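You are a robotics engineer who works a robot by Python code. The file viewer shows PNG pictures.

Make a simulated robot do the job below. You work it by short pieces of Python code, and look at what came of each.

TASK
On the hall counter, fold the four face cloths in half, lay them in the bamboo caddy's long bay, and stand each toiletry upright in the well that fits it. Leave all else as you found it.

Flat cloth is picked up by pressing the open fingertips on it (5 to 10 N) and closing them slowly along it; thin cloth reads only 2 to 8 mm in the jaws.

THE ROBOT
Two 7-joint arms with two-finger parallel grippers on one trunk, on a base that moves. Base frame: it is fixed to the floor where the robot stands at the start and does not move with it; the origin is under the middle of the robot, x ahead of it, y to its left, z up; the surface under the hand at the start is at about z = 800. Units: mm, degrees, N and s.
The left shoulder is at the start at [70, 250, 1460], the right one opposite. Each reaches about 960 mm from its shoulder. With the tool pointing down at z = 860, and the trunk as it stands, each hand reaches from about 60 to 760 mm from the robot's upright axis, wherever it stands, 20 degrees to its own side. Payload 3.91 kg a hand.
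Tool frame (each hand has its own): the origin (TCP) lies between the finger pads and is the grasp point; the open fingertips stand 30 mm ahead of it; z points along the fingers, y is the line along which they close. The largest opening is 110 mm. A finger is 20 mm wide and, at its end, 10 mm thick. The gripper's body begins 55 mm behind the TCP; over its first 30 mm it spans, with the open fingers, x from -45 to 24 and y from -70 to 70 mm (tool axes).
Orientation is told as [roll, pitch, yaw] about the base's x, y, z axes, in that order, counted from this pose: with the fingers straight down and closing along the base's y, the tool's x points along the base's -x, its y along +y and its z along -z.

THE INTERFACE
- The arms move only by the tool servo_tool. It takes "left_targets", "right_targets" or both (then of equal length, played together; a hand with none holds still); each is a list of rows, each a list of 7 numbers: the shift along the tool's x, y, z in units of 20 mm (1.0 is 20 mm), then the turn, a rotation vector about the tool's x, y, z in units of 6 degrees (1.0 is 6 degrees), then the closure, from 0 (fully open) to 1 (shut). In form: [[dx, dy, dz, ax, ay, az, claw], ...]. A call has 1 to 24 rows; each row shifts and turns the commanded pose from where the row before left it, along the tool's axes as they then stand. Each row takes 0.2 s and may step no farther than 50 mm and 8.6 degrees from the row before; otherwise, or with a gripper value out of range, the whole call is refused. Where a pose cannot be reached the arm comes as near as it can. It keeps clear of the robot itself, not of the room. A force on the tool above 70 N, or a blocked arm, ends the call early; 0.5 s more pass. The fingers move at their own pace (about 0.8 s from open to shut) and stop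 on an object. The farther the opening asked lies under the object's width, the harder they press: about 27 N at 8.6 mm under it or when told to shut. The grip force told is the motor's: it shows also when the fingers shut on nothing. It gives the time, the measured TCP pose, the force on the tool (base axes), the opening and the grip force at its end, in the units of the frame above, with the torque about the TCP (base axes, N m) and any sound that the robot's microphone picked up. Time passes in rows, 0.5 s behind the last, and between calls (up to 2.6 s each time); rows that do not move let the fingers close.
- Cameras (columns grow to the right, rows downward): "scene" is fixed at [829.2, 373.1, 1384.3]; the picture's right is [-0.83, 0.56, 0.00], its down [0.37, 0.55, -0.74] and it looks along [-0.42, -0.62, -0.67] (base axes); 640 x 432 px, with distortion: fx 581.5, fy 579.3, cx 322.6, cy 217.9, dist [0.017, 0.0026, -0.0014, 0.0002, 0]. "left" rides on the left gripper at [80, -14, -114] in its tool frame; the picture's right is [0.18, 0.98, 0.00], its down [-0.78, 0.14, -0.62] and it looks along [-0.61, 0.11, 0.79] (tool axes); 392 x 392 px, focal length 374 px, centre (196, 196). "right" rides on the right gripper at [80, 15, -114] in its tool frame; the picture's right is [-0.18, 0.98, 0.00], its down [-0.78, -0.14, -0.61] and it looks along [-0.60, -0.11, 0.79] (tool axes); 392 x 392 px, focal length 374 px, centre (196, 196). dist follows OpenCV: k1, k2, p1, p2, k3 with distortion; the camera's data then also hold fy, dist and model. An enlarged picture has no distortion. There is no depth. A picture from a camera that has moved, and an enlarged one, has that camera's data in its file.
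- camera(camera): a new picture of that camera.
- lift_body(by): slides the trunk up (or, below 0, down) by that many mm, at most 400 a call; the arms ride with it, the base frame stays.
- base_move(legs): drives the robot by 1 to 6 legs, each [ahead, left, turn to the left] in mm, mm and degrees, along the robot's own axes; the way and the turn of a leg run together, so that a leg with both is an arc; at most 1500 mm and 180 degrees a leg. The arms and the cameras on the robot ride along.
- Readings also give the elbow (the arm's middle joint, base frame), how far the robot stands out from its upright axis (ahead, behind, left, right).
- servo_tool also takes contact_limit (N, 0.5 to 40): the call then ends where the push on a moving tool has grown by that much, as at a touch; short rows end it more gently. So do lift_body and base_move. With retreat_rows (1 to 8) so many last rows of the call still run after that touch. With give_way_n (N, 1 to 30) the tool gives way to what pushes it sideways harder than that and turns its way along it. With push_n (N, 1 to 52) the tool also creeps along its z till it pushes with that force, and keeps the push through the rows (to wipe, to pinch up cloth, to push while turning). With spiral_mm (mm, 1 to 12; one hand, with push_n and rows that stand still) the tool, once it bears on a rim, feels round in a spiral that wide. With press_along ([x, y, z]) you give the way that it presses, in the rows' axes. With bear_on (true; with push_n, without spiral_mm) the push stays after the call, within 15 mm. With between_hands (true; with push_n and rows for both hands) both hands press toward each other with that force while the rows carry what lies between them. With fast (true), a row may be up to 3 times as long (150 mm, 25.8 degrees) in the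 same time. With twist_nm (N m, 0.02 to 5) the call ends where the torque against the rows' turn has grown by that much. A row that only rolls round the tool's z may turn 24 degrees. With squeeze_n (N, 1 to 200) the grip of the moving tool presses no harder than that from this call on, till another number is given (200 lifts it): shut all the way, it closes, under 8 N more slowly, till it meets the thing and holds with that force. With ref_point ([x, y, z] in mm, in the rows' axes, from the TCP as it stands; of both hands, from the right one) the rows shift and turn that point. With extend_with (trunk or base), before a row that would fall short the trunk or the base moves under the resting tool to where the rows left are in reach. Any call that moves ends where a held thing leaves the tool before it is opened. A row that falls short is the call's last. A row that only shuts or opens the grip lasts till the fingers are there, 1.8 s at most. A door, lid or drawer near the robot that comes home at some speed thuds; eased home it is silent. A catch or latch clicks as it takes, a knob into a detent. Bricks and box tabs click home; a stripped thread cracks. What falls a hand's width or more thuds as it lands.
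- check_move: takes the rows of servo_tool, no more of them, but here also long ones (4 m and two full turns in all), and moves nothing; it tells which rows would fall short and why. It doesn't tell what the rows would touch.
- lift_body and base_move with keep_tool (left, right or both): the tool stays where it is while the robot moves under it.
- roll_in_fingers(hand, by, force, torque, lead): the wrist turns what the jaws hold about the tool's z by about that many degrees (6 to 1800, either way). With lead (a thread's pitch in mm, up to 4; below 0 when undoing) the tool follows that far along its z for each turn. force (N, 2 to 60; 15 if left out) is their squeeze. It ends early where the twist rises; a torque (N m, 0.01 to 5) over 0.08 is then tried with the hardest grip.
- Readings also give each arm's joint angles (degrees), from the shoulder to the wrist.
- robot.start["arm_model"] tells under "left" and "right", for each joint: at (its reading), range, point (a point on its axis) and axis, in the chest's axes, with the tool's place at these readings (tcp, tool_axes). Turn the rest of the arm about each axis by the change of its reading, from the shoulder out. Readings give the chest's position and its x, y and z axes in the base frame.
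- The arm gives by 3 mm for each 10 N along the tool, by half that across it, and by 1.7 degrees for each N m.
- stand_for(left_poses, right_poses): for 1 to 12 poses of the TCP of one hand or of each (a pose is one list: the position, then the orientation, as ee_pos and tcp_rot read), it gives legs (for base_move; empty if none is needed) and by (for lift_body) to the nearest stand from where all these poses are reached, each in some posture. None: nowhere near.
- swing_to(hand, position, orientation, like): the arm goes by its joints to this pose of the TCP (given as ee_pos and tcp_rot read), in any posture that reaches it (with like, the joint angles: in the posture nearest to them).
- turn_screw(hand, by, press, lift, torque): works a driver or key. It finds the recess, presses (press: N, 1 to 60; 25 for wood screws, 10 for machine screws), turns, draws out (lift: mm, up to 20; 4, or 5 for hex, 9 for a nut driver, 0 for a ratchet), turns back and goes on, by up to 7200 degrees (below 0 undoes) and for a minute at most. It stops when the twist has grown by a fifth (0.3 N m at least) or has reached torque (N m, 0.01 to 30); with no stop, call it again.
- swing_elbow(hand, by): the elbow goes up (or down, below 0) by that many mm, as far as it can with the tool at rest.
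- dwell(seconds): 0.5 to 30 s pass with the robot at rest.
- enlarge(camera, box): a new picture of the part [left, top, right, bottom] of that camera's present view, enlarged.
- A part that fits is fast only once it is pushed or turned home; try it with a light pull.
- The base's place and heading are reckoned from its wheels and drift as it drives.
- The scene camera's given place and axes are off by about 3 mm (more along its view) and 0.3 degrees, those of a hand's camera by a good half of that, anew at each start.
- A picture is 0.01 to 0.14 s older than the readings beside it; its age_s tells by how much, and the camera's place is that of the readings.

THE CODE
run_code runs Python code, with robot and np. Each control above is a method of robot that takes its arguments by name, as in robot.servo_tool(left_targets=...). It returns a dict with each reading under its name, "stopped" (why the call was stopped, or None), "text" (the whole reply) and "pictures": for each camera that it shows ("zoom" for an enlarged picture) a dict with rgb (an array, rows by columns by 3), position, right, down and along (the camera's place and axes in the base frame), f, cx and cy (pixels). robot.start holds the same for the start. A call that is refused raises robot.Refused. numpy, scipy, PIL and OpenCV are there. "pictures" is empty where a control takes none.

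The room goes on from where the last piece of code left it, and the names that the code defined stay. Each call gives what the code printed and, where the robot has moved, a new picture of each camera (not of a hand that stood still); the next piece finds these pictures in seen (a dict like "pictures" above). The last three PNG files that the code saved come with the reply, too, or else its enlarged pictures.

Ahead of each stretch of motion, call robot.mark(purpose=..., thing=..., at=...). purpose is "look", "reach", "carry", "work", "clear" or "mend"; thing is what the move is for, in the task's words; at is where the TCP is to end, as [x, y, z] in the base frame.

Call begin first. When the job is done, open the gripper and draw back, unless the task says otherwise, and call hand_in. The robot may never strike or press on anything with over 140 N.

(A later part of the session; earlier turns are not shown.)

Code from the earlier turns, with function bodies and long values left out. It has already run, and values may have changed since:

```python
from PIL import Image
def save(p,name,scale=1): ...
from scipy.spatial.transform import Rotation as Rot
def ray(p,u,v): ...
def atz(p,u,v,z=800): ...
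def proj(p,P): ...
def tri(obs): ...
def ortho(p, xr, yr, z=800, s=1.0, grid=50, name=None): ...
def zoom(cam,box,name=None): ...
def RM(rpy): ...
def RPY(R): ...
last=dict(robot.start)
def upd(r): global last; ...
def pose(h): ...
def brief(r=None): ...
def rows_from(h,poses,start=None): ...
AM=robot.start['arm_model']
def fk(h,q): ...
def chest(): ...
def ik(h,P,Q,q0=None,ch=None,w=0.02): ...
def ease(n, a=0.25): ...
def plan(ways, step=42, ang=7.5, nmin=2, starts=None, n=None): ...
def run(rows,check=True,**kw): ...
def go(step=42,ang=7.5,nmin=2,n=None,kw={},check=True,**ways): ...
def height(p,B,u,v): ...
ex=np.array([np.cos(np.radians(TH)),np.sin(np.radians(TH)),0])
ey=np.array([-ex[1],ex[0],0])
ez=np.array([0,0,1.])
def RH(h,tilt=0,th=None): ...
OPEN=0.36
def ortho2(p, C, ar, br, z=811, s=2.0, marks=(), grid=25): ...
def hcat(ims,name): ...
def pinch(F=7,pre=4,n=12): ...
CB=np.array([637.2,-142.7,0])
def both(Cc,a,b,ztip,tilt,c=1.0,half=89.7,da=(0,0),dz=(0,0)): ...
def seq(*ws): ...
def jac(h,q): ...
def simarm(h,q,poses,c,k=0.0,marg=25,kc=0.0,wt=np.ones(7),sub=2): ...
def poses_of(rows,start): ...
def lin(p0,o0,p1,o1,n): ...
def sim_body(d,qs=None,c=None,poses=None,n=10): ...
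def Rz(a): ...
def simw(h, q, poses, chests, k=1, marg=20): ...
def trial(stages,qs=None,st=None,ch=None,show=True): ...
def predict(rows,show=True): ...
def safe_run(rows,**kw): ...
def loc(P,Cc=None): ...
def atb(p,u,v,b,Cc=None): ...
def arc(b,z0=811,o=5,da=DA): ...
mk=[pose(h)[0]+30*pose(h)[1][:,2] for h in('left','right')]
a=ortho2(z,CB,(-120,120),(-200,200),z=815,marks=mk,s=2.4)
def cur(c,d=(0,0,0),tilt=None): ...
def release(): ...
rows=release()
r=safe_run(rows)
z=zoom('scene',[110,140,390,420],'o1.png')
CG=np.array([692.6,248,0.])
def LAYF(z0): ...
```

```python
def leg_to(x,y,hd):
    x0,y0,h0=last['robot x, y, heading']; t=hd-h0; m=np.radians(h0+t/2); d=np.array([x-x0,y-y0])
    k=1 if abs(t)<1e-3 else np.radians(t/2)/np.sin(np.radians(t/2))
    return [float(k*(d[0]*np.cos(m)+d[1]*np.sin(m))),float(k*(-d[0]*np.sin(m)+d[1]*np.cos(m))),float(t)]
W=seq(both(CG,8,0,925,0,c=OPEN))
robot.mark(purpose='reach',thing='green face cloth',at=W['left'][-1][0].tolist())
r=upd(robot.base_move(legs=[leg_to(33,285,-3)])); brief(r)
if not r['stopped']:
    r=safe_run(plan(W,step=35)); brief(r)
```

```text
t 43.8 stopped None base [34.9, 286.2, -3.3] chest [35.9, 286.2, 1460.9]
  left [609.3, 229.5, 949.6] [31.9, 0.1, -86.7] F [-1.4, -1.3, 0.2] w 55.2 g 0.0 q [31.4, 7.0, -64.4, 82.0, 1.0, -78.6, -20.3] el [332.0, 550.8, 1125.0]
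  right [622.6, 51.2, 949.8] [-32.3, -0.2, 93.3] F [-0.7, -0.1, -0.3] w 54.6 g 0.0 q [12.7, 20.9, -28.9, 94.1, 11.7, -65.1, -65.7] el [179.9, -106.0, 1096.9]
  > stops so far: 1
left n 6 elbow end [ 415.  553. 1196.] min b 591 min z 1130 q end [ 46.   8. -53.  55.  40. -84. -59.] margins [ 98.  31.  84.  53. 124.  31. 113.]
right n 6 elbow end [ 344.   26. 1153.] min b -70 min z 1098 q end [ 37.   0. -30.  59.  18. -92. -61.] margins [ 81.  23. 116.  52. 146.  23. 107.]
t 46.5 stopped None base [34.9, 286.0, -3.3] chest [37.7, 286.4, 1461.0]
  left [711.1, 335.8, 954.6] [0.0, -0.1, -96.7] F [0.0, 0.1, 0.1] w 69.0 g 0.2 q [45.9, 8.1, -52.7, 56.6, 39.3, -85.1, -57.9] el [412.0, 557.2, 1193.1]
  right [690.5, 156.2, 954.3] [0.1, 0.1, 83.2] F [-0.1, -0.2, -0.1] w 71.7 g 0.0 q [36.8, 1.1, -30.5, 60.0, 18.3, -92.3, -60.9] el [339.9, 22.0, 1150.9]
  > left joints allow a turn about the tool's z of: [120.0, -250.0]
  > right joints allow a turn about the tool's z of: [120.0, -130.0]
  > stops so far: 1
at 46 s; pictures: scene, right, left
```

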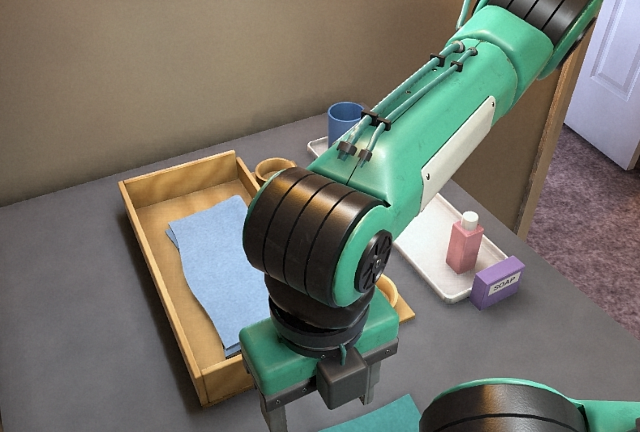

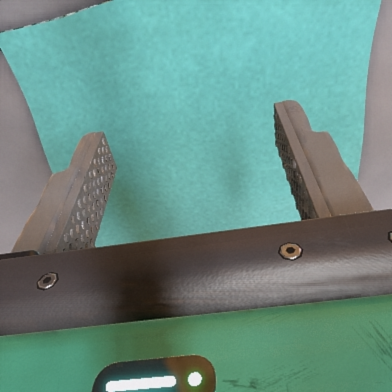

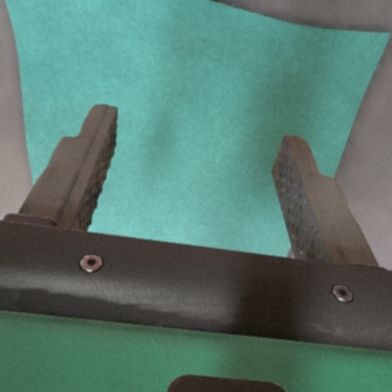

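```python
def topviews(Cc,z=808,name='o1.png'):
    mk=[pose('left')[0],pose('right')[0]]
    hcat([ortho2(seen[c],Cc,(-160,160),(-160,160),z=z,marks=mk) for c in('left','right')],name)
topviews(CG)
```

```text
at 46 s; pictures: o1.png
```

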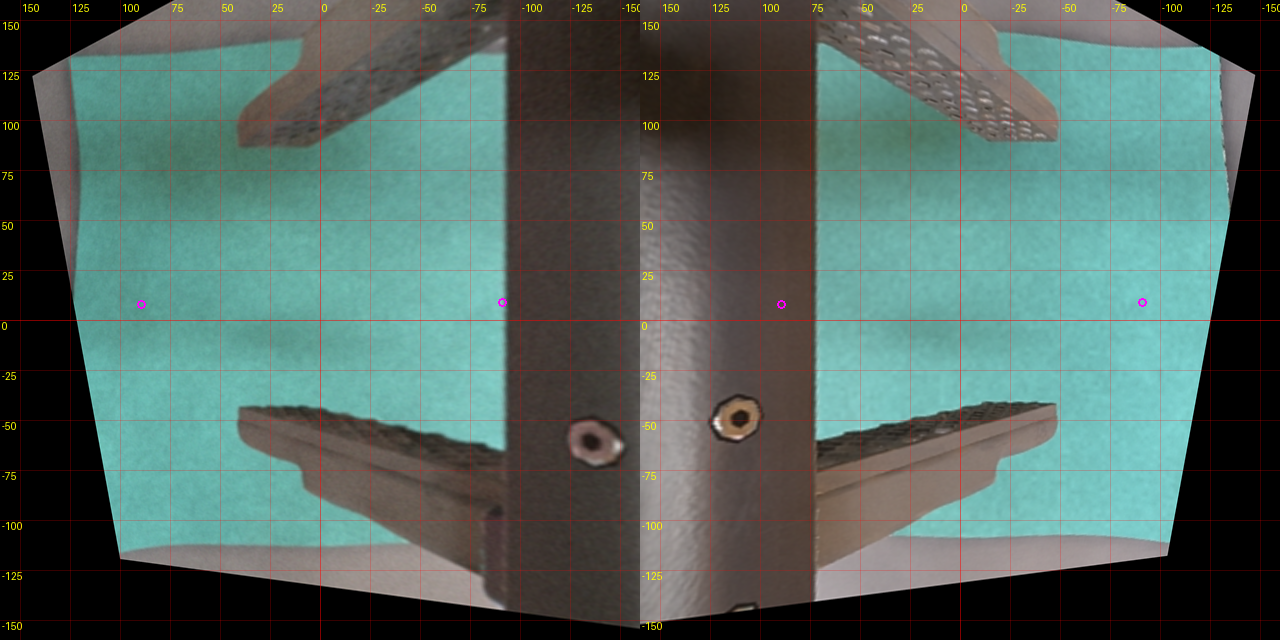

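```python
def down_pinch(Cc,al,ar,bl,br,thing,zs=848):
    Gl=Cc+al*ex+bl*ey; Gr=Cc+ar*ex+br*ey
    robot.mark(purpose='reach',thing=thing,at=(Gl+838*ez).tolist())
    r=go(left=[(Gl+zs*ez,RH('left'),OPEN)],right=[(Gr+zs*ez,RH('right'),OPEN)],step=32); brief(r)
    if r['stopped']: return r
    r=run({h:[[0,0,0.2,0,0,0,OPEN]]*5 for h in('left','right')},contact_limit=3,check=False); brief(r)
    robot.mark(purpose='work',thing=thing,at=pose('left')[0].tolist())
    r=pinch(pre=4,n=10); brief(r)
    return r
r=down_pinch(CG,9,13.3,86,-94,'green face cloth')
```

```text
t 48.1 stopped None base [34.9, 286.0, -3.3] chest [37.4, 286.3, 1461.0]
  left [712.1, 331.7, 847.5] [-0.1, -0.1, -96.7] F [-0.2, -0.2, -0.1] w 69.0 g 0.1 q [46.3, -1.2, -53.1, 30.2, 37.9, -67.8, -66.5] el [409.9, 490.9, 1194.1]
  right [694.0, 153.9, 847.4] [-0.3, -0.1, 83.2] F [0.0, 0.0, 0.1] w 71.7 g 0.0 q [39.4, -3.1, -31.2, 36.4, 17.7, -73.0, -64.9] el [355.0, 50.1, 1164.1]
  > left joints allow a turn about the tool's z of: [110.0, -250.0]
  > right joints allow a turn about the tool's z of: [240.0, -110.0]
  > stops so far: 1
STOPPED stopped in row 4 (right hand): the force on the tool changed by as much as was asked; the commanded pose now lies on the row's line, as far along as the tool got
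t 49.5 stopped stopped in row 4 (right hand): the force on the tool changed by as much as was asked; the commanded pose now lies on the row's line, as far along as the tool got base [34.9, 286.0, -3.3] chest [37.6, 286.3, 1461.0]
  left [713.0, 331.5, 837.1] [-0.1, -0.1, -96.7] F [0.3, 0.0, 0.0] w 69.0 g 0.0 q [47.0, -3.0, -52.8, 25.4, 38.1, -65.3, -68.2] el [411.9, 478.9, 1198.1]
  right [695.1, 154.1, 839.0] [-0.2, 0.0, 83.2] F [0.0, -0.7, 1.1] w 68.7 g 0.4 q [40.4, -3.9, -31.2, 32.9, 17.7, -70.8, -65.5] el [360.1, 55.9, 1168.9]
  > left joints allow a turn about the tool's z of: [100.0, -250.0]
  > right joints allow a turn about the tool's z of: [250.0, -110.0]
  > stops so far: 1
  > stopped in row 4 (right hand): the force on the tool changed by as much as was asked; the commanded pose now lies on the row's line, as far along as the tool got
t 58.1 stopped None base [34.9, 286.0, -3.3] chest [35.2, 286.4, 1461.1]
  left [713.4, 330.6, 834.1] [0.1, 0.2, -97.1] F [-0.6, -0.6, 6.7] w 7.2 g 25.1 q [48.0, -4.8, -52.5, 21.0, 38.0, -63.5, -69.9] el [414.9, 466.2, 1205.2]
  right [694.6, 155.0, 838.3] [-0.1, -0.2, 83.3] F [-1.3, -1.0, 7.2] w 8.7 g 8.6 q [40.9, -4.3, -31.0, 31.6, 17.9, -70.2, -65.9] el [362.0, 57.9, 1172.1]
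  > left joints allow a turn about the tool's z of: [100.0, -250.0]
  > right joints allow a turn about the tool's z of: [250.0, -110.0]
  > stops so far: 1
at 58 s; pictures: scene, right, left
```

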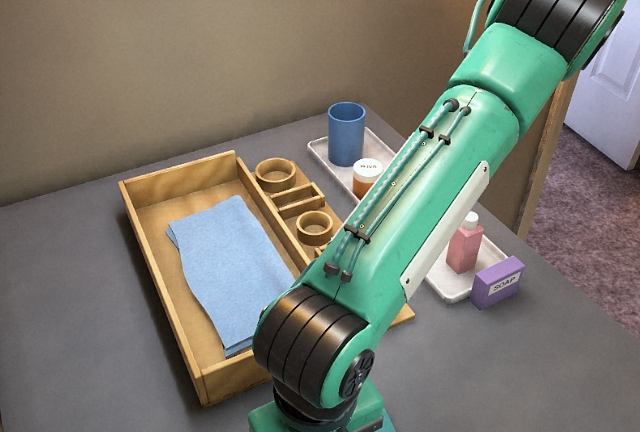

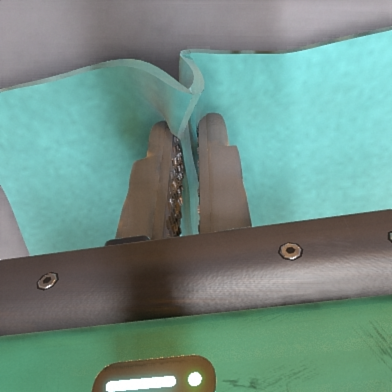

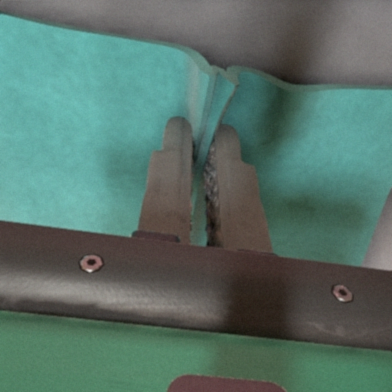

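```python
DA=(-2.5,2.5);DZ=(-1.5,1.5)
W=seq(both(CG,11.5,-4,885,0,da=(-1.5,1.5),dz=(-2,2)),both(CG,5,-15,960,8,da=DA,dz=DZ),both(CG,0,-45,988,16,da=DA,dz=DZ))
Wb=seq(both(CB,55,25,982,24,da=DA),both(CB,70,6,958,25,da=DA),both(CB,74,5,940,25,da=DA))
robot.mark(purpose='carry',thing='green face cloth',at=Wb['left'][-1][0].tolist())
r=safe_run(plan(W,step=28)); brief(r)
if not r['stopped']:
    r=upd(robot.base_move(legs=[leg_to(17,134,-13.3)])); brief(r)
    print([loc(pose(h)[0]+30*pose(h)[1][:,2]) for h in('left','right')])
z=zoom('scene',[110,140,390,420],'o1.png')
```

```text
left n 9 elbow end [ 392.  579. 1176.] min b 518 min z 1176 q end [ 42.  11. -55.  77.  28. -84. -46.] margins [108.  19.  92.  21. 126.  30. 103.]
right n 9 elbow end [ 292.  -36. 1125.] min b -1 min z 1125 q end [ 29.  10. -31.  84.  14. -91. -57.] margins [ 95.  19. 116.  31. 146.  23. 106.]
t 60.3 stopped None base [34.9, 286.0, -3.3] chest [36.7, 286.2, 1461.0]
  left [685.4, 295.3, 1014.0] [15.6, -0.5, -96.7] F [-0.7, -2.9, -0.3] w 7.2 g 24.5 q [41.0, 11.5, -53.4, 78.6, 27.8, -85.1, -46.1] el [387.0, 580.9, 1171.0]
  right [670.4, 115.0, 1015.7] [-15.9, -0.1, 83.2] F [-0.1, 2.8, -0.4] w 8.4 g 7.4 q [28.6, 9.9, -30.7, 85.2, 14.0, -91.6, -57.4] el [287.9, -35.9, 1122.0]
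  > left joints allow a turn about the tool's z of: [150.0, -140.0]
  > right joints allow a turn about the tool's z of: [90.0, -150.0]
  > stops so far: 1
t 62.2 stopped None base [11.6, 138.9, -13.4] chest [18.8, 131.2, 1460.8]
  left [658.7, 28.4, 1013.3] [15.9, -0.3, -106.5] F [-1.2, -2.5, -0.2] w 6.9 g 24.2 q [40.9, 11.5, -53.6, 78.7, 27.3, -85.0, -45.8] el [414.2, 362.9, 1171.0]
  right [613.4, -146.6, 1015.7] [-16.0, -0.1, 73.4] F [0.2, 2.0, -0.5] w 8.1 g 7.8 q [28.6, 9.9, -30.7, 85.2, 13.9, -91.6, -57.5] el [211.0, -228.0, 1122.0]
  > stops so far: 1
[array([  9.2, 170.9, 984.4]), array([-15. ,  -8. , 986.9])]
at 62 s; pictures: scene, right, left, o1.png
```

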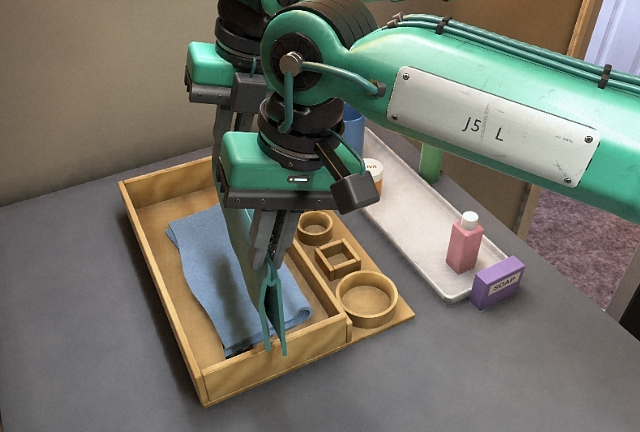

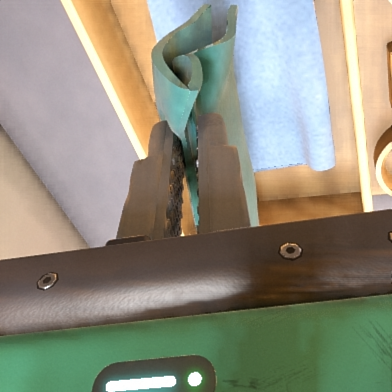

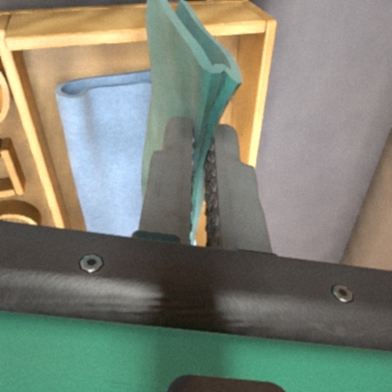

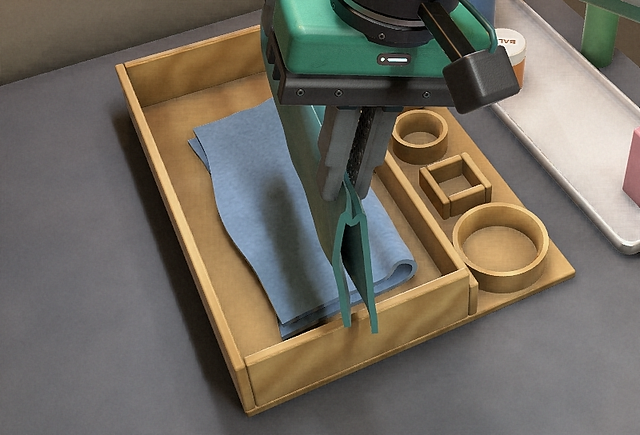

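```python
mk=[pose(h)[0]+30*pose(h)[1][:,2] for h in('left','right')]
hcat([ortho2(seen['left'],CB,(-130,130),(-30,220),z=864,marks=mk,s=2.2),ortho2(seen['right'],CB,(-130,130),(-80,220),z=864,marks=mk,s=2.2)],'o2.png')
ortho2(z,CB,(-130,130),(-220,220),z=864,marks=mk,s=2.2).save('o1.png')
```

```text
at 62 s; pictures: o2.png, o1.png
```

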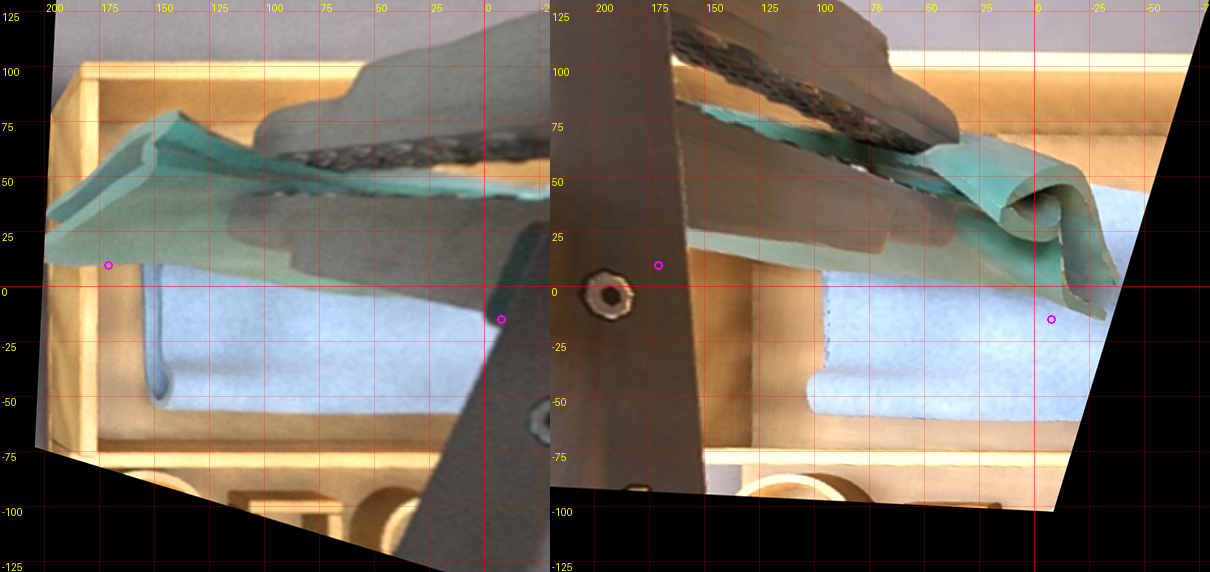

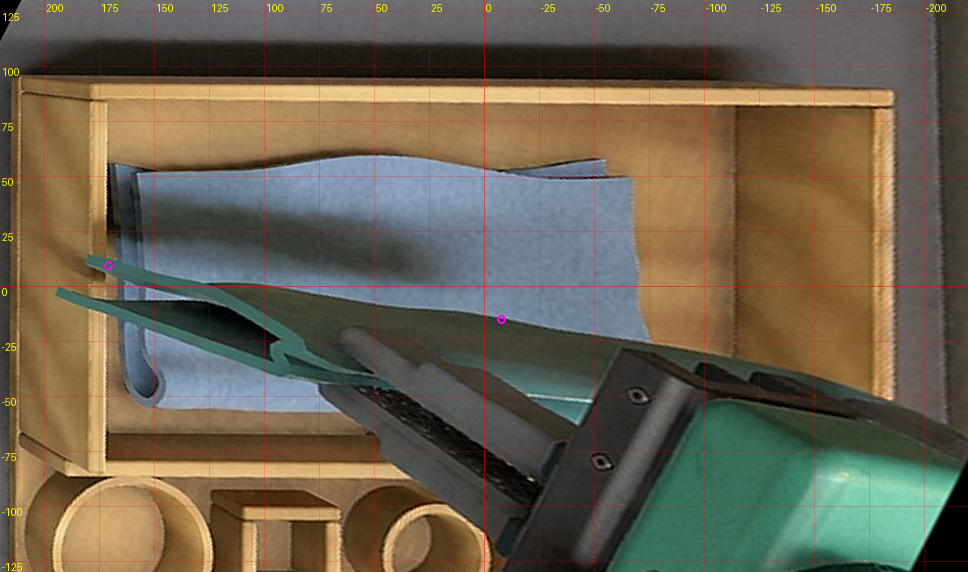

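```python
HF=88
def arc(b,z0,o,da=DA,half=HF,dz=DZ,hend=18):
    pts=[(69,114,25),(66,101,25),(45,97,26),(25,89,27),(5,74,28),(-12,51,30),(-24,29,31),(-28,hend,32)]
    return [both(CB,a+o,b,z0+h,t,da=da,half=half,dz=dz) for a,h,t in pts]
W1=seq(both(CB,50,25,980,22,da=DA,half=HF,dz=DZ),both(CB,76,7,955,25,da=DA,half=HF,dz=DZ),both(CB,81,6,936,25,da=DA,half=HF,dz=DZ))
W2=seq(*arc(6,820,12)[1:])
def cat(*rs): return {h:sum([r[h] for r in rs],[]) for h in rs[0]}
rows=cat(plan(W1,step=28),plan(W2,step=13,starts={h:W1[h][-1][:2] for h in W1}))
robot.mark(purpose='carry',thing='green face cloth',at=W2['left'][-1][0].tolist())
r=safe_run(rows); brief(r)
z=zoom('scene',[110,140,390,420],'o1.png')
```

```text
left n 22 elbow end [ 358.  284. 1134.] min b 292 min z 1134 q end [ 34.  -1. -65.  57.   0. -61. -19.] margins [100.  18.  82.  45. 138.  31. 127.]
right n 22 elbow end [ 138. -257. 1099.] min b -242 min z 1099 q end [ 18.  16. -30.  72.  12. -51. -70.] margins [ 84.  33. 116.  58. 144.  25.  96.]
t 67.6 stopped None base [11.6, 139.1, -13.3] chest [18.2, 132.6, 1461.4]
  left [614.4, -44.4, 861.4] [31.9, -0.2, -96.7] F [-1.1, -0.9, 0.1] w 6.9 g 24.0 q [32.7, -1.2, -63.1, 57.1, -1.5, -61.4, -20.6] el [350.0, 286.0, 1129.9]
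  right [598.1, -219.4, 865.1] [-32.0, -0.1, 83.2] F [-0.9, -0.1, 0.0] w 8.1 g 7.8 q [18.1, 16.4, -30.1, 72.7, 12.3, -51.1, -69.6] el [135.1, -256.2, 1099.9]
  > left joints allow a turn about the tool's z of: [200.0, -70.0]
  > right joints allow a turn about the tool's z of: [110.0, -200.0]
  > stops so far: 1
at 68 s; pictures: scene, right, left, o1.png
```

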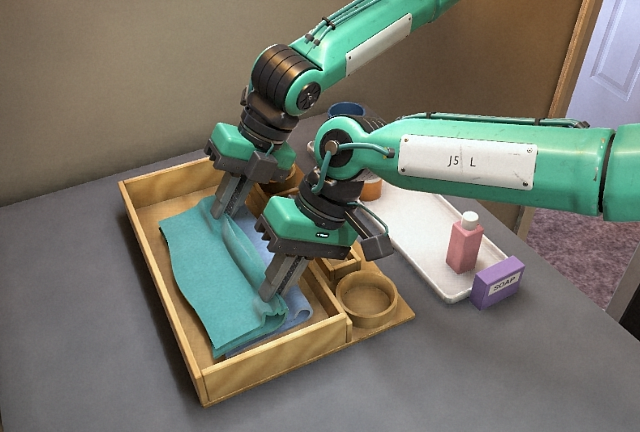

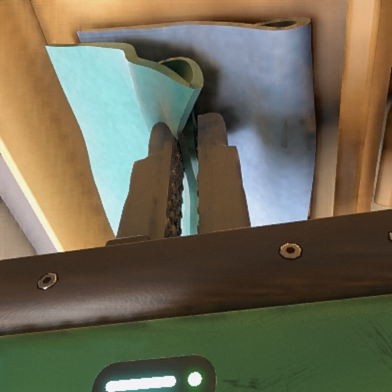

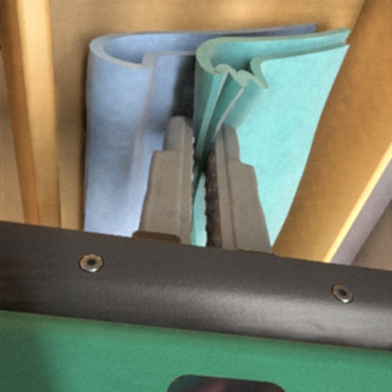

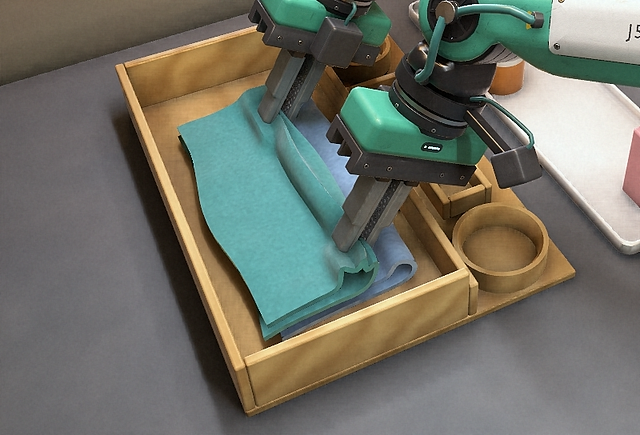

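```python
def release():
    ws=[cur(0.88,(-1,0,0)),cur(0.80,(-3,0,1)),cur(0.77,(-7,0,6)),cur(0.76,(-12,0,14)),cur(0.75,(-18,0,28)),cur(0.70,(-23,2,48)),cur(0.55,(-24,8,72),28),cur(OPEN,(-22,18,92),24)]
    return {h:rows_from(h,[w[h] for w in ws]) for h in('left','right')}
rows=release()
robot.mark(purpose='clear',thing='green face cloth',at=poses_of(rows['left'],pose('left'))[-1][0].tolist())
r=safe_run(rows); brief(r)
z=zoom('scene',[110,140,390,420],'o1.png')
CY=np.array([453,566,0.]);CP=np.array([725,540,0.])
for base,hd in (((55,450),-3),((0,450),0),((-50,480),0),((-60,540),-4),((-30,400),5),((-100,500),0)):
    print('--',base,hd)
    trial([('step','ride',((*base,1460),hd)),('pick','rows',seq(both(CY,0,0,930,0),both(CY,0,0,808,0),both(CY,0,0,880,0),both(CY,60,-40,990,20))),('back','ride',((18,134,1460),-13.3)),('lay','rows',LAYF(830))])
```

```text
left n 8 elbow end [ 368.  322. 1135.] min b 323 min z 1125 q end [ 34.   4. -59.  76.  10. -80. -28.] margins [ 97.  22.  84.  54. 154.  35. 144.]
right n 8 elbow end [ 145. -272. 1108.] min b -257 min z 1099 q end [ 20.  18. -30.  87.  17. -74. -68.] margins [ 81.  39. 117.  57. 147.  41. 102.]
t 70.5 stopped None base [11.6, 139.1, -13.3] chest [18.6, 132.9, 1460.5]
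  left [599.2, -24.1, 954.9] [24.2, 0.2, -96.8] F [-0.9, -0.8, -0.1] w 70.8 g 0.0 q [34.1, 4.8, -59.4, 76.9, 9.7, -80.4, -27.5] el [369.1, 324.9, 1135.0]
  right [583.0, -198.9, 958.1] [-23.9, 0.1, 83.2] F [-0.5, 0.4, -0.1] w 70.8 g 0.1 q [20.3, 18.6, -30.1, 88.0, 16.8, -74.4, -67.9] el [142.9, -273.0, 1108.2]
  > left joints allow a turn about the tool's z of: [190.0, -90.0]
  > right joints allow a turn about the tool's z of: [110.0, -180.0]
  > stops so far: 1
-- (55, 450) -3
step:  l bmin 395 zmin 1136 j4min 76 marg j2:27 | r bmin -226 zmin 1108 j4min 87 marg j6:41 |
pick:  l bmin 744 zmin 1123 j4min 78 marg j4:23 | r bmin 102 zmin 1065 j4min 81 marg j6:9 |
back:  l bmin 608 zmin 1165 j4min 121 marg j4:23 | r bmin -94 zmin 1063 j4min 110 marg j6:14 |
lay:  l bmin 293 zmin 1134 j4min 47 marg j2:18 | r bmin -205 zmin 1064 j4min 61 marg j6:16 |
-- (0, 450) 0
step:  l bmin 396 zmin 1136 j4min 76 marg j2:27 | r bmin -226 zmin 1108 j4min 87 marg j6:41 |
pick:  l bmin 752 zmin 1127 j4min 78 marg j6:25 | r bmin 110 zmin 1073 j4min 75 marg j6:11 |
back:  l bmin 569 zmin 1159 j4min 111 marg j6:30 | r bmin -143 zmin 1075 j4min 105 marg j6:16 |
lay:  l bmin 293 zmin 1134 j4min 47 marg j2:18 | r bmin -255 zmin 1077 j4min 61 marg j6:16 |
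-- (-50, 480) 0
step:  l bmin 398 zmin 1136 j4min 76 marg j2:27 | r bmin -224 zmin 1108 j4min 87 marg j6:41 |
pick:  l bmin 776 zmin 1131 j4min 77 marg j6:24 | r bmin 134 zmin 1082 j4min 70 marg j6:13 |
back:  l bmin 525 zmin 1155 j4min 102 marg j6:30 | r bmin -173 zmin 1089 j4min 100 marg j6:18 |
lay:  l bmin 293 zmin 1134 j4min 47 marg j2:18 | r bmin -270 zmin 1093 j4min 62 marg j6:19 |
-- (-60, 540) -4
step:  l bmin 401 zmin 1136 j4min 76 marg j2:27 | r bmin -220 zmin 1108 j4min 87 marg j6:41 |
pick:  l bmin 816 zmin 1124 j4min 76 marg j6:22 | r bmin 176 zmin 1085 j4min 70 marg j6:13 |
back:  l bmin 502 zmin 1149 j4min 100 marg j6:28 | r bmin -189 zmin 1094 j4min 99 marg j6:21 |
lay:  l bmin 293 zmin 1134 j4min 47 marg j2:18 | r bmin -266 zmin 1097 j4min 62 marg j6:21 |
-- (-30, 400) 5
step:  l bmin 394 zmin 1136 j4min 76 marg j2:27 | r bmin -229 zmin 1108 j4min 87 marg j6:41 |
pick:  l bmin 721 zmin 1132 j4min 77 marg j6:26 | r bmin 81 zmin 1080 j4min 68 marg j6:12 |
back:  l bmin 558 zmin 1167 j4min 104 marg j6:34 | r bmin -160 zmin 1091 j4min 99 marg j6:16 |
lay:  l bmin 293 zmin 1134 j4min 47 marg j2:18 | r bmin -288 zmin 1095 j4min 61 marg j6:16 |
-- (-100, 500) 0
step:  l bmin 399 zmin 1136 j4min 76 marg j2:27 | r bmin -223 zmin 1108 j4min 87 marg j6:41 |
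pick:  l bmin 790 zmin 1135 j4min 67 marg j6:24 | r bmin 150 zmin 1094 j4min 62 marg j6:14 |
back:  l bmin 488 zmin 1161 j4min 93 marg j6:32 | r bmin -171 zmin 1101 j4min 93 marg j6:21 |
lay:  l bmin 294 zmin 1135 j4min 47 marg j2:18 | r bmin -262 zmin 1103 j4min 62 marg j6:22 |
at 71 s; pictures: scene, right, left, o1.png
```

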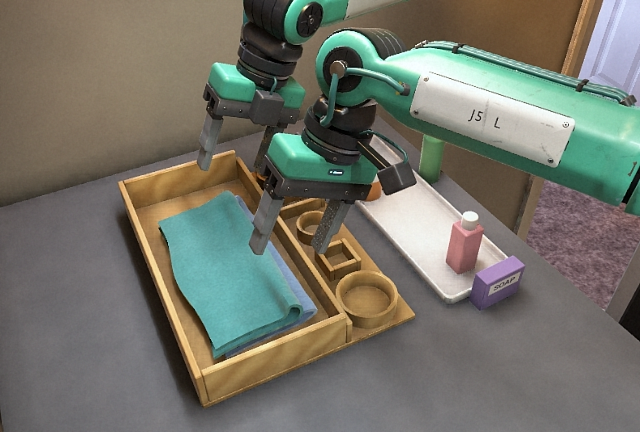

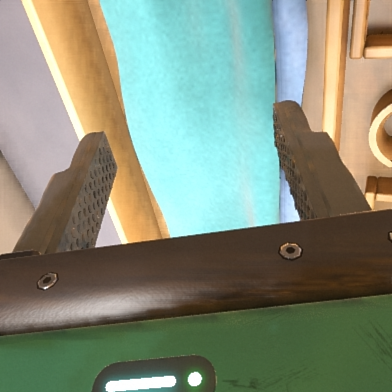

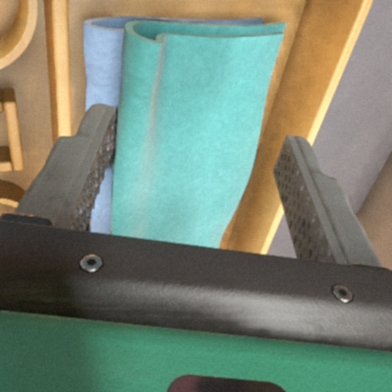

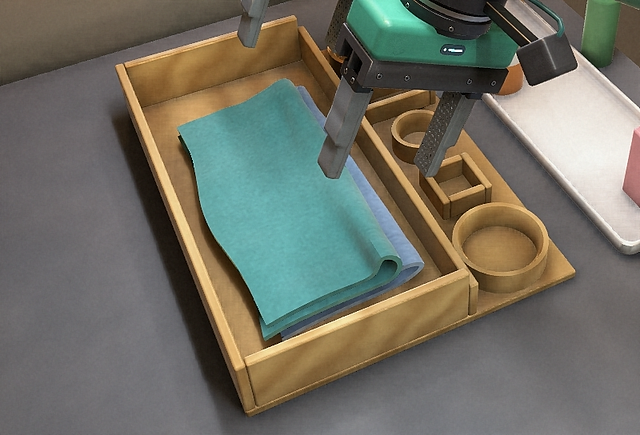

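```python
W=seq(both(CY,10,0,925,0,c=OPEN))
robot.mark(purpose='reach',thing='yellow face cloth',at=W['left'][-1][0].tolist())
r=upd(robot.base_move(legs=[leg_to(45,445,-3)])); brief(r)
if not r['stopped']:
    r=safe_run(plan(W,step=38)); brief(r)
```

```text
t 76.8 stopped stopped in leg 1: the robot was blocked (the scanner: something stands in the base's way); the commanded pose is now the measured one base [44.2, 393.4, -4.5] chest [50.6, 393.4, 1460.3]
  left [648.1, 325.4, 955.1] [24.2, 0.2, -88.2] F [-0.8, -0.9, 0.0] w 70.8 g 0.1 q [34.1, 4.8, -59.4, 76.9, 9.6, -80.4, -27.4] el [369.2, 636.9, 1135.1]
  right [659.2, 150.0, 958.5] [-23.9, 0.1, 91.9] F [-0.5, 0.1, -0.4] w 70.8 g 0.1 q [20.4, 18.6, -30.1, 87.9, 16.8, -74.4, -67.9] el [234.9, 11.1, 1108.0]
  > stops so far: 2
  > stopped in leg 1: the robot was blocked (the scanner: something stands in the base's way); the commanded pose is now the measured one
at 77 s; pictures: scene, right, left
```

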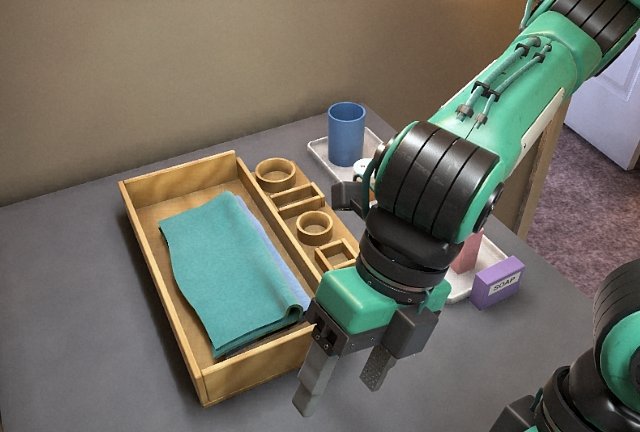

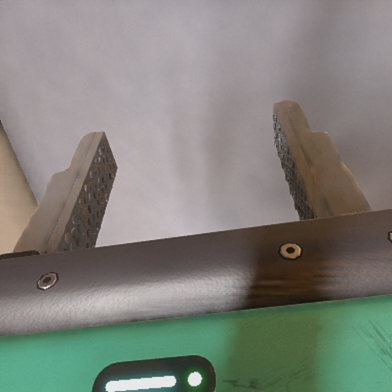

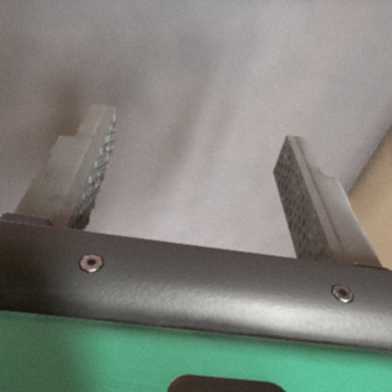

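```python
print(last['stands out'])
def predict(rows,show=True):
    c=np.array(last['chest position']); ax=np.array(last['chest axes'][0]); a=np.degrees(np.arctan2(ax[1],ax[0])); res={}
    for h,v in rows.items():
        ps=poses_of(v,pose(h)); o=simw(h,last[h+'_joint angles'],ps,[(c,a)]*len(ps))
        E=np.array([e for _,e in o]);Q=np.array([q for q,_ in o]);lo,hi=np.array(AM[h]['range']).T
        mg=np.minimum(Q-lo,hi-Q).min(0)
        res[h]=dict(q=Q[-1],bmin=(E@ey).min(),zmin=E[:,2].min())
        if show: print(h,'n',len(v),'elbow end',E[-1].round(0),'b',round((E@ey).min()),round((E@ey).max()),'min z',round(E[:,2].min()),'q end',Q[-1].round(0),'margins',mg.round(0))
    return res
W=seq(both(CY,10,0,925,0,c=OPEN),both(CY,10,0,808,0,c=OPEN))
predict(plan(W,step=38))
print(robot.check_move(**{h+'_targets':v for h,v in plan(W,step=38).items()})['text'])
ortho(seen['right'],(400,1100),(0,900),806,1,name='o1.png')
print(robot.stand_for(left_poses=[[746,629,836,0,0,-96.8]],right_poses=[[726,451,836,0,0,83.2]])['text'])
```

```text
[680.0, 290.0, 340.0, 450.0]
left n 19 elbow end [ 232.  896. 1170.] b 686 955 min z 1125 q end [ 12.  44. -53.  95.  38. -70. -50.] margins [ 78.  29.  88.  31. 120.  30. 122.]
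right n 19 elbow end [ 225.  188. 1085.] b 44 228 min z 1072 q end [ 17.  -6. -58.  70.  11. -84. -31.] margins [ 77.  15.  89.  48. 148.  12. 105.]
every row is in reach
legs: [[75.0, 75.0, 0.0]]
by: -300.0
at 77 s; pictures: scene, o1.png
```

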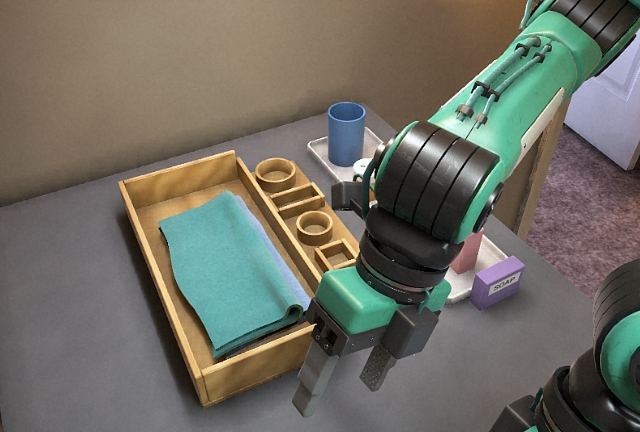

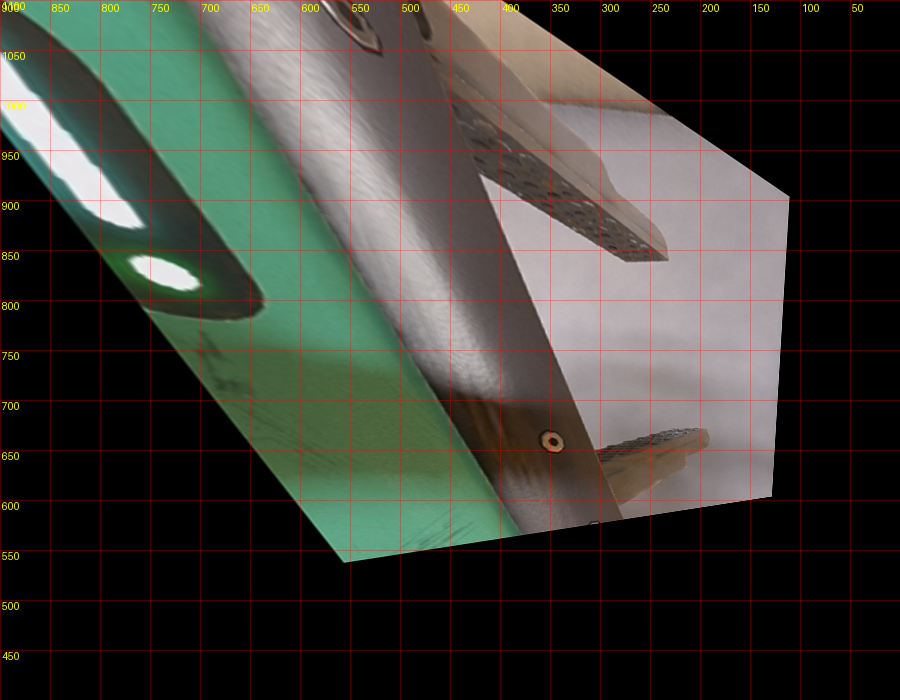

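```python
def chest_now():
    ax=np.array(last['chest axes'][0]); return np.array(last['chest position']),np.degrees(np.arctan2(ax[1],ax[0]))
def sim_swing(h,q,by):
    q=np.array(q,float); P0,R0_,J,pt=jac(h,q); z0=pt[3][2]
    for i in range(400):
        p,R,J,pt=jac(h,q); n=np.linalg.svd(J/np.array([100,100,100,1,1,1])[:,None])[2][-1]
        dz=jac(h,q+0.1*n)[3][3][2]-pt[3][2]
        if abs(pt[3][2]-z0)>=abs(by) or abs(dz)<0.01: break
        q=q+0.7*n*np.sign(dz)*np.sign(by)
        p,R,J,pt=jac(h,q); q=q+np.degrees(np.linalg.pinv(J)@np.r_[P0-p,Rot.from_matrix(R0_@R.T).as_rotvec()])
    return q,pt[3][2]-z0
def trial(stages,qs=None,st=None,ch=None,show=True):
    qs=dict(qs or {h:last[h+'_joint angles'] for h in('left','right')}); st=dict(st or {h:pose(h) for h in qs})
    ch=ch or chest_now()
    for name,kind,arg in stages:
        line=name+': '
        if kind=='swing':
            qs[arg[0]],d=sim_swing(arg[0],qs[arg[0]],arg[1]); 
            if show: print(line,round(d),qs[arg[0]].round(0),(Rz(ch[1])@jac(arg[0],qs[arg[0]])[3][3]+ch[0]).round(0))
            continue
        if kind=='rows': rows=plan(arg,step=30,starts=st)
        for h in qs:
            if kind=='rows':
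                if h not in rows: continue
                ps=poses_of(rows[h],st[h]); chs=[ch]*len(ps)
            else:
                ts=np.arange(1,13)/12; chs=[(ch[0]+(np.array(arg[0])-ch[0])*t,ch[1]+(arg[1]-ch[1])*t) for t in ts]
                ps=[st[h]]*12 if kind=='keep' else [(Rz(a-ch[1])@(st[h][0]-ch[0])+c,Rz(a-ch[1])@st[h][1]) for c,a in chs]
            o=simw(h,qs[h],ps,chs); qs[h]=o[-1][0]; st[h]=ps[-1]
            E=np.array([e for _,e in o]);Q=np.array([q for q,_ in o]);lo,hi=np.array(AM[h]['range']).T
            mg=np.minimum(Q-lo,hi-Q).min(0)
            line+=f" {h[0]} b {(E@ey).min():.0f}..{(E@ey).max():.0f} zmin {E[:,2].min():.0f} j4min {Q[:,3].min():.0f} marg j{mg.argmin()+1}:{mg.min():.0f} |"
        if kind!='rows': ch=(np.array(arg[0],float),arg[1])
        if show: print(line)
    return qs,st,ch
for by in(-30,-50,-80):
    print('--',by)
    trial([('sw','swing',('left',by)),('hover','rows',seq(both(CY,10,0,925,0))),('pick','rows',seq(both(CY,10,0,808,0),both(CY,10,0,880,0),both(CY,100,-150,988,20))),('back','ride',((18,134,1460),-13.3)),('lay','rows',LAYF(830)),
      ('step','ride',((45,385,1460),0)),('low','ride',((45,385,1460),0)),('fw','rows',seq(both(CP,-60,-60,980,10))),('low','keep',((45,385,1320),0)),('pick','rows',seq(both(CP,10,0,925,0),both(CP,10,0,808,0),both(CP,0,-20,900,5),both(CP,-20,-150,988,20)))])
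```

```text
-- -30
sw:  -30 [ 25.  -3. -43.  77.  -4. -81. -40.] [ 315.  591. 1105.]
hover:  l b 629..874 zmin 1085 j4min 77 marg j6:20 | r b 42..223 zmin 1076 j4min 88 marg j6:12 |
pick:  l b 778..871 zmin 1088 j4min 95 marg j6:21 | r b 48..215 zmin 1083 j4min 70 marg j6:15 |
back:  l b 492..754 zmin 1088 j4min 115 marg j6:21 | r b -255..23 zmin 1116 j4min 109 marg j6:19 |
lay:  l b 278..485 zmin 1087 j4min 47 marg j2:15 | r b -335..-260 zmin 1125 j4min 61 marg j6:20 |
step:  l b 372..663 zmin 1125 j4min 77 marg j2:24 | r b -310..-21 zmin 1171 j4min 89 marg j6:46 |
low:  l b 663..663 zmin 1125 j4min 77 marg j2:24 | r b -21..-21 zmin 1171 j4min 89 marg j6:46 |
fw:  l b 670..815 zmin 1125 j4min 78 marg j6:25 | r b -15..163 zmin 1155 j4min 78 marg j6:22 |
low:  l b 817..868 zmin 1092 j4min 88 marg j6:15 | r b 132..163 zmin 1108 j4min 79 marg j6:13 |
pick:  l b 816..875 zmin 1092 j4min 56 marg j6:16 | r b 34..272 zmin 1125 j4min 34 marg j2:14 |
-- -50
sw:  -39 [ 19. -10. -31.  77. -14. -80. -50.] [ 275.  546. 1096.]
hover:  l b 591..848 zmin 1073 j4min 77 marg j2:15 | r b 42..223 zmin 1076 j4min 88 marg j6:12 |
pick:  l b 757..848 zmin 1080 j4min 95 marg j6:20 | r b 48..215 zmin 1083 j4min 70 marg j6:15 |
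back:  l b 474..734 zmin 1079 j4min 115 marg j6:20 | r b -255..23 zmin 1116 j4min 109 marg j6:19 |
lay:  l b 276..466 zmin 1079 j4min 47 marg j2:15 | r b -335..-260 zmin 1125 j4min 61 marg j6:20 |
step:  l b 370..661 zmin 1124 j4min 77 marg j2:24 | r b -310..-21 zmin 1171 j4min 89 marg j6:46 |
low:  l b 661..661 zmin 1124 j4min 77 marg j2:24 | r b -21..-21 zmin 1171 j4min 89 marg j6:46 |
fw:  l b 668..813 zmin 1123 j4min 78 marg j6:24 | r b -15..163 zmin 1155 j4min 78 marg j6:22 |
low:  l b 815..868 zmin 1091 j4min 88 marg j6:14 | r b 132..163 zmin 1108 j4min 79 marg j6:13 |
pick:  l b 815..875 zmin 1092 j4min 56 marg j6:16 | r b 34..272 zmin 1125 j4min 34 marg j2:14 |
-- -80
sw:  -39 [ 19. -10. -31.  77. -14. -80. -50.] [ 275.  546. 1096.]
hover:  l b 591..848 zmin 1073 j4min 77 marg j2:15 | r b 42..223 zmin 1076 j4min 88 marg j6:12 |
pick:  l b 757..848 zmin 1080 j4min 95 marg j6:20 | r b 48..215 zmin 1083 j4min 70 marg j6:15 |
back:  l b 474..734 zmin 1079 j4min 115 marg j6:20 | r b -255..23 zmin 1116 j4min 109 marg j6:19 |
lay:  l b 276..466 zmin 1079 j4min 47 marg j2:15 | r b -335..-260 zmin 1125 j4min 61 marg j6:20 |
step:  l b 370..661 zmin 1124 j4min 77 marg j2:24 | r b -310..-21 zmin 1171 j4min 89 marg j6:46 |
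low:  l b 661..661 zmin 1124 j4min 77 marg j2:24 | r b -21..-21 zmin 1171 j4min 89 marg j6:46 |
fw:  l b 668..813 zmin 1123 j4min 78 marg j6:24 | r b -15..163 zmin 1155 j4min 78 marg j6:22 |
low:  l b 815..868 zmin 1091 j4min 88 marg j6:14 | r b 132..163 zmin 1108 j4min 79 marg j6:13 |
pick:  l b 815..875 zmin 1092 j4min 56 marg j6:16 | r b 34..272 zmin 1125 j4min 34 marg j2:14 |
at 77 s; pictures: none, as the robot has not moved
```

```python
Q=Rz(12)@Rot.from_euler('x',52,degrees=True).as_matrix()@RM((0,0,90))
P=np.array([480,240,985.])
rows=plan(dict(right=[(P,Q,OPEN)]),step=38)
robot.mark(purpose='look',thing='room left of the face cloths',at=P.tolist())
r=safe_run(rows); brief(r)
```

```text
right n 10 elbow end [ 151.    9. 1086.] b 19 36 min z 1086 q end [  7.  19. -18.  95.  72. -91. -84.] margins [ 73.  42. 117.  48.  92.  24.  88.]
t 79.2 stopped None base [44.2, 393.4, -4.5] chest [49.9, 393.6, 1460.5]
  left [648.0, 325.4, 955.2] [24.2, 0.2, -88.2] F [-0.8, -0.7, -0.1] w 70.8 g 0.2 q [34.1, 4.7, -59.4, 76.8, 9.7, -80.4, -27.5] el [369.0, 635.9, 1136.0]
  right [480.2, 240.0, 984.9] [0.1, -52.0, 101.9] F [0.4, -0.2, 0.6] w 70.8 g 0.0 q [6.7, 19.6, -18.3, 95.6, 72.6, -91.2, -84.0] el [149.0, 7.2, 1087.0]
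  > right joints allow a turn about the tool's z of: [270.0, -90.0]
  > stops so far: 2
at 79 s; pictures: scene, right
```

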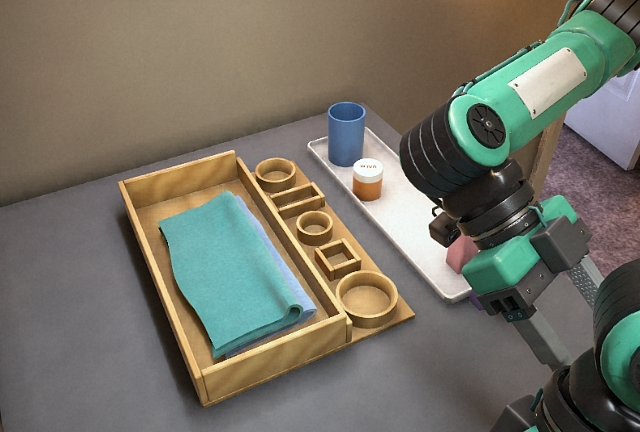

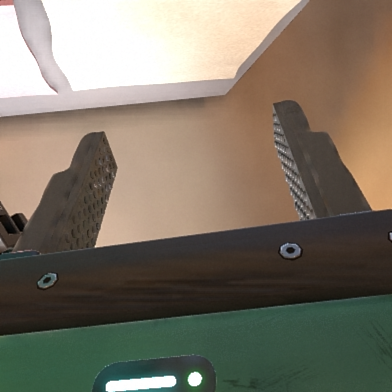

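```python
RL=seen['right']
Image.fromarray(RL['rgb']).rotate(180).resize((784,784)).save('o1.png')
zz=zoom('right',[150,0,392,242]); Image.fromarray(zz['rgb']).rotate(180).resize((784,784)).save('o2.png')
for uv in((0,116),(100,107),(225,96),(240,76),(300,10)):
    P=atz(RL,*uv,805); print(uv,P,P@ex,P@ey)
for uv in((72,92),(235,78),(0,96)):
    P=atz(RL,*uv,808); print('cloth',uv,P,P@ex,P@ey)
ortho(RL,(200,900),(400,1000),806,1.2,name='o3.png')
```

```text
(0, 116) [741.6 762.8 805. ] 646.0513290061743 845.2224280067417
(100, 107) [576.  777.9 805. ] 479.84993683492354 840.647477939277
(225, 96) [344.3 800.8 805. ] 247.06284707488476 835.9744973594757
(240, 76) [339. 691. 805.] 254.79326338228117 726.2678801670615
(300, 10) [316.5 489.  805. ] 256.39030356284013 523.0145455094645
cloth (72, 92) [600.5 669.4 808. ] 516.99315741001 735.7591069857663
cloth (235, 78) [348.1 688.8 808. ] 264.12917355618924 725.1956097516749
cloth (0, 96) [696.7 652.3 808. ] 614.5242334719574 730.1550205331937
at 79 s; pictures: o1.png, o2.png, o3.png
```

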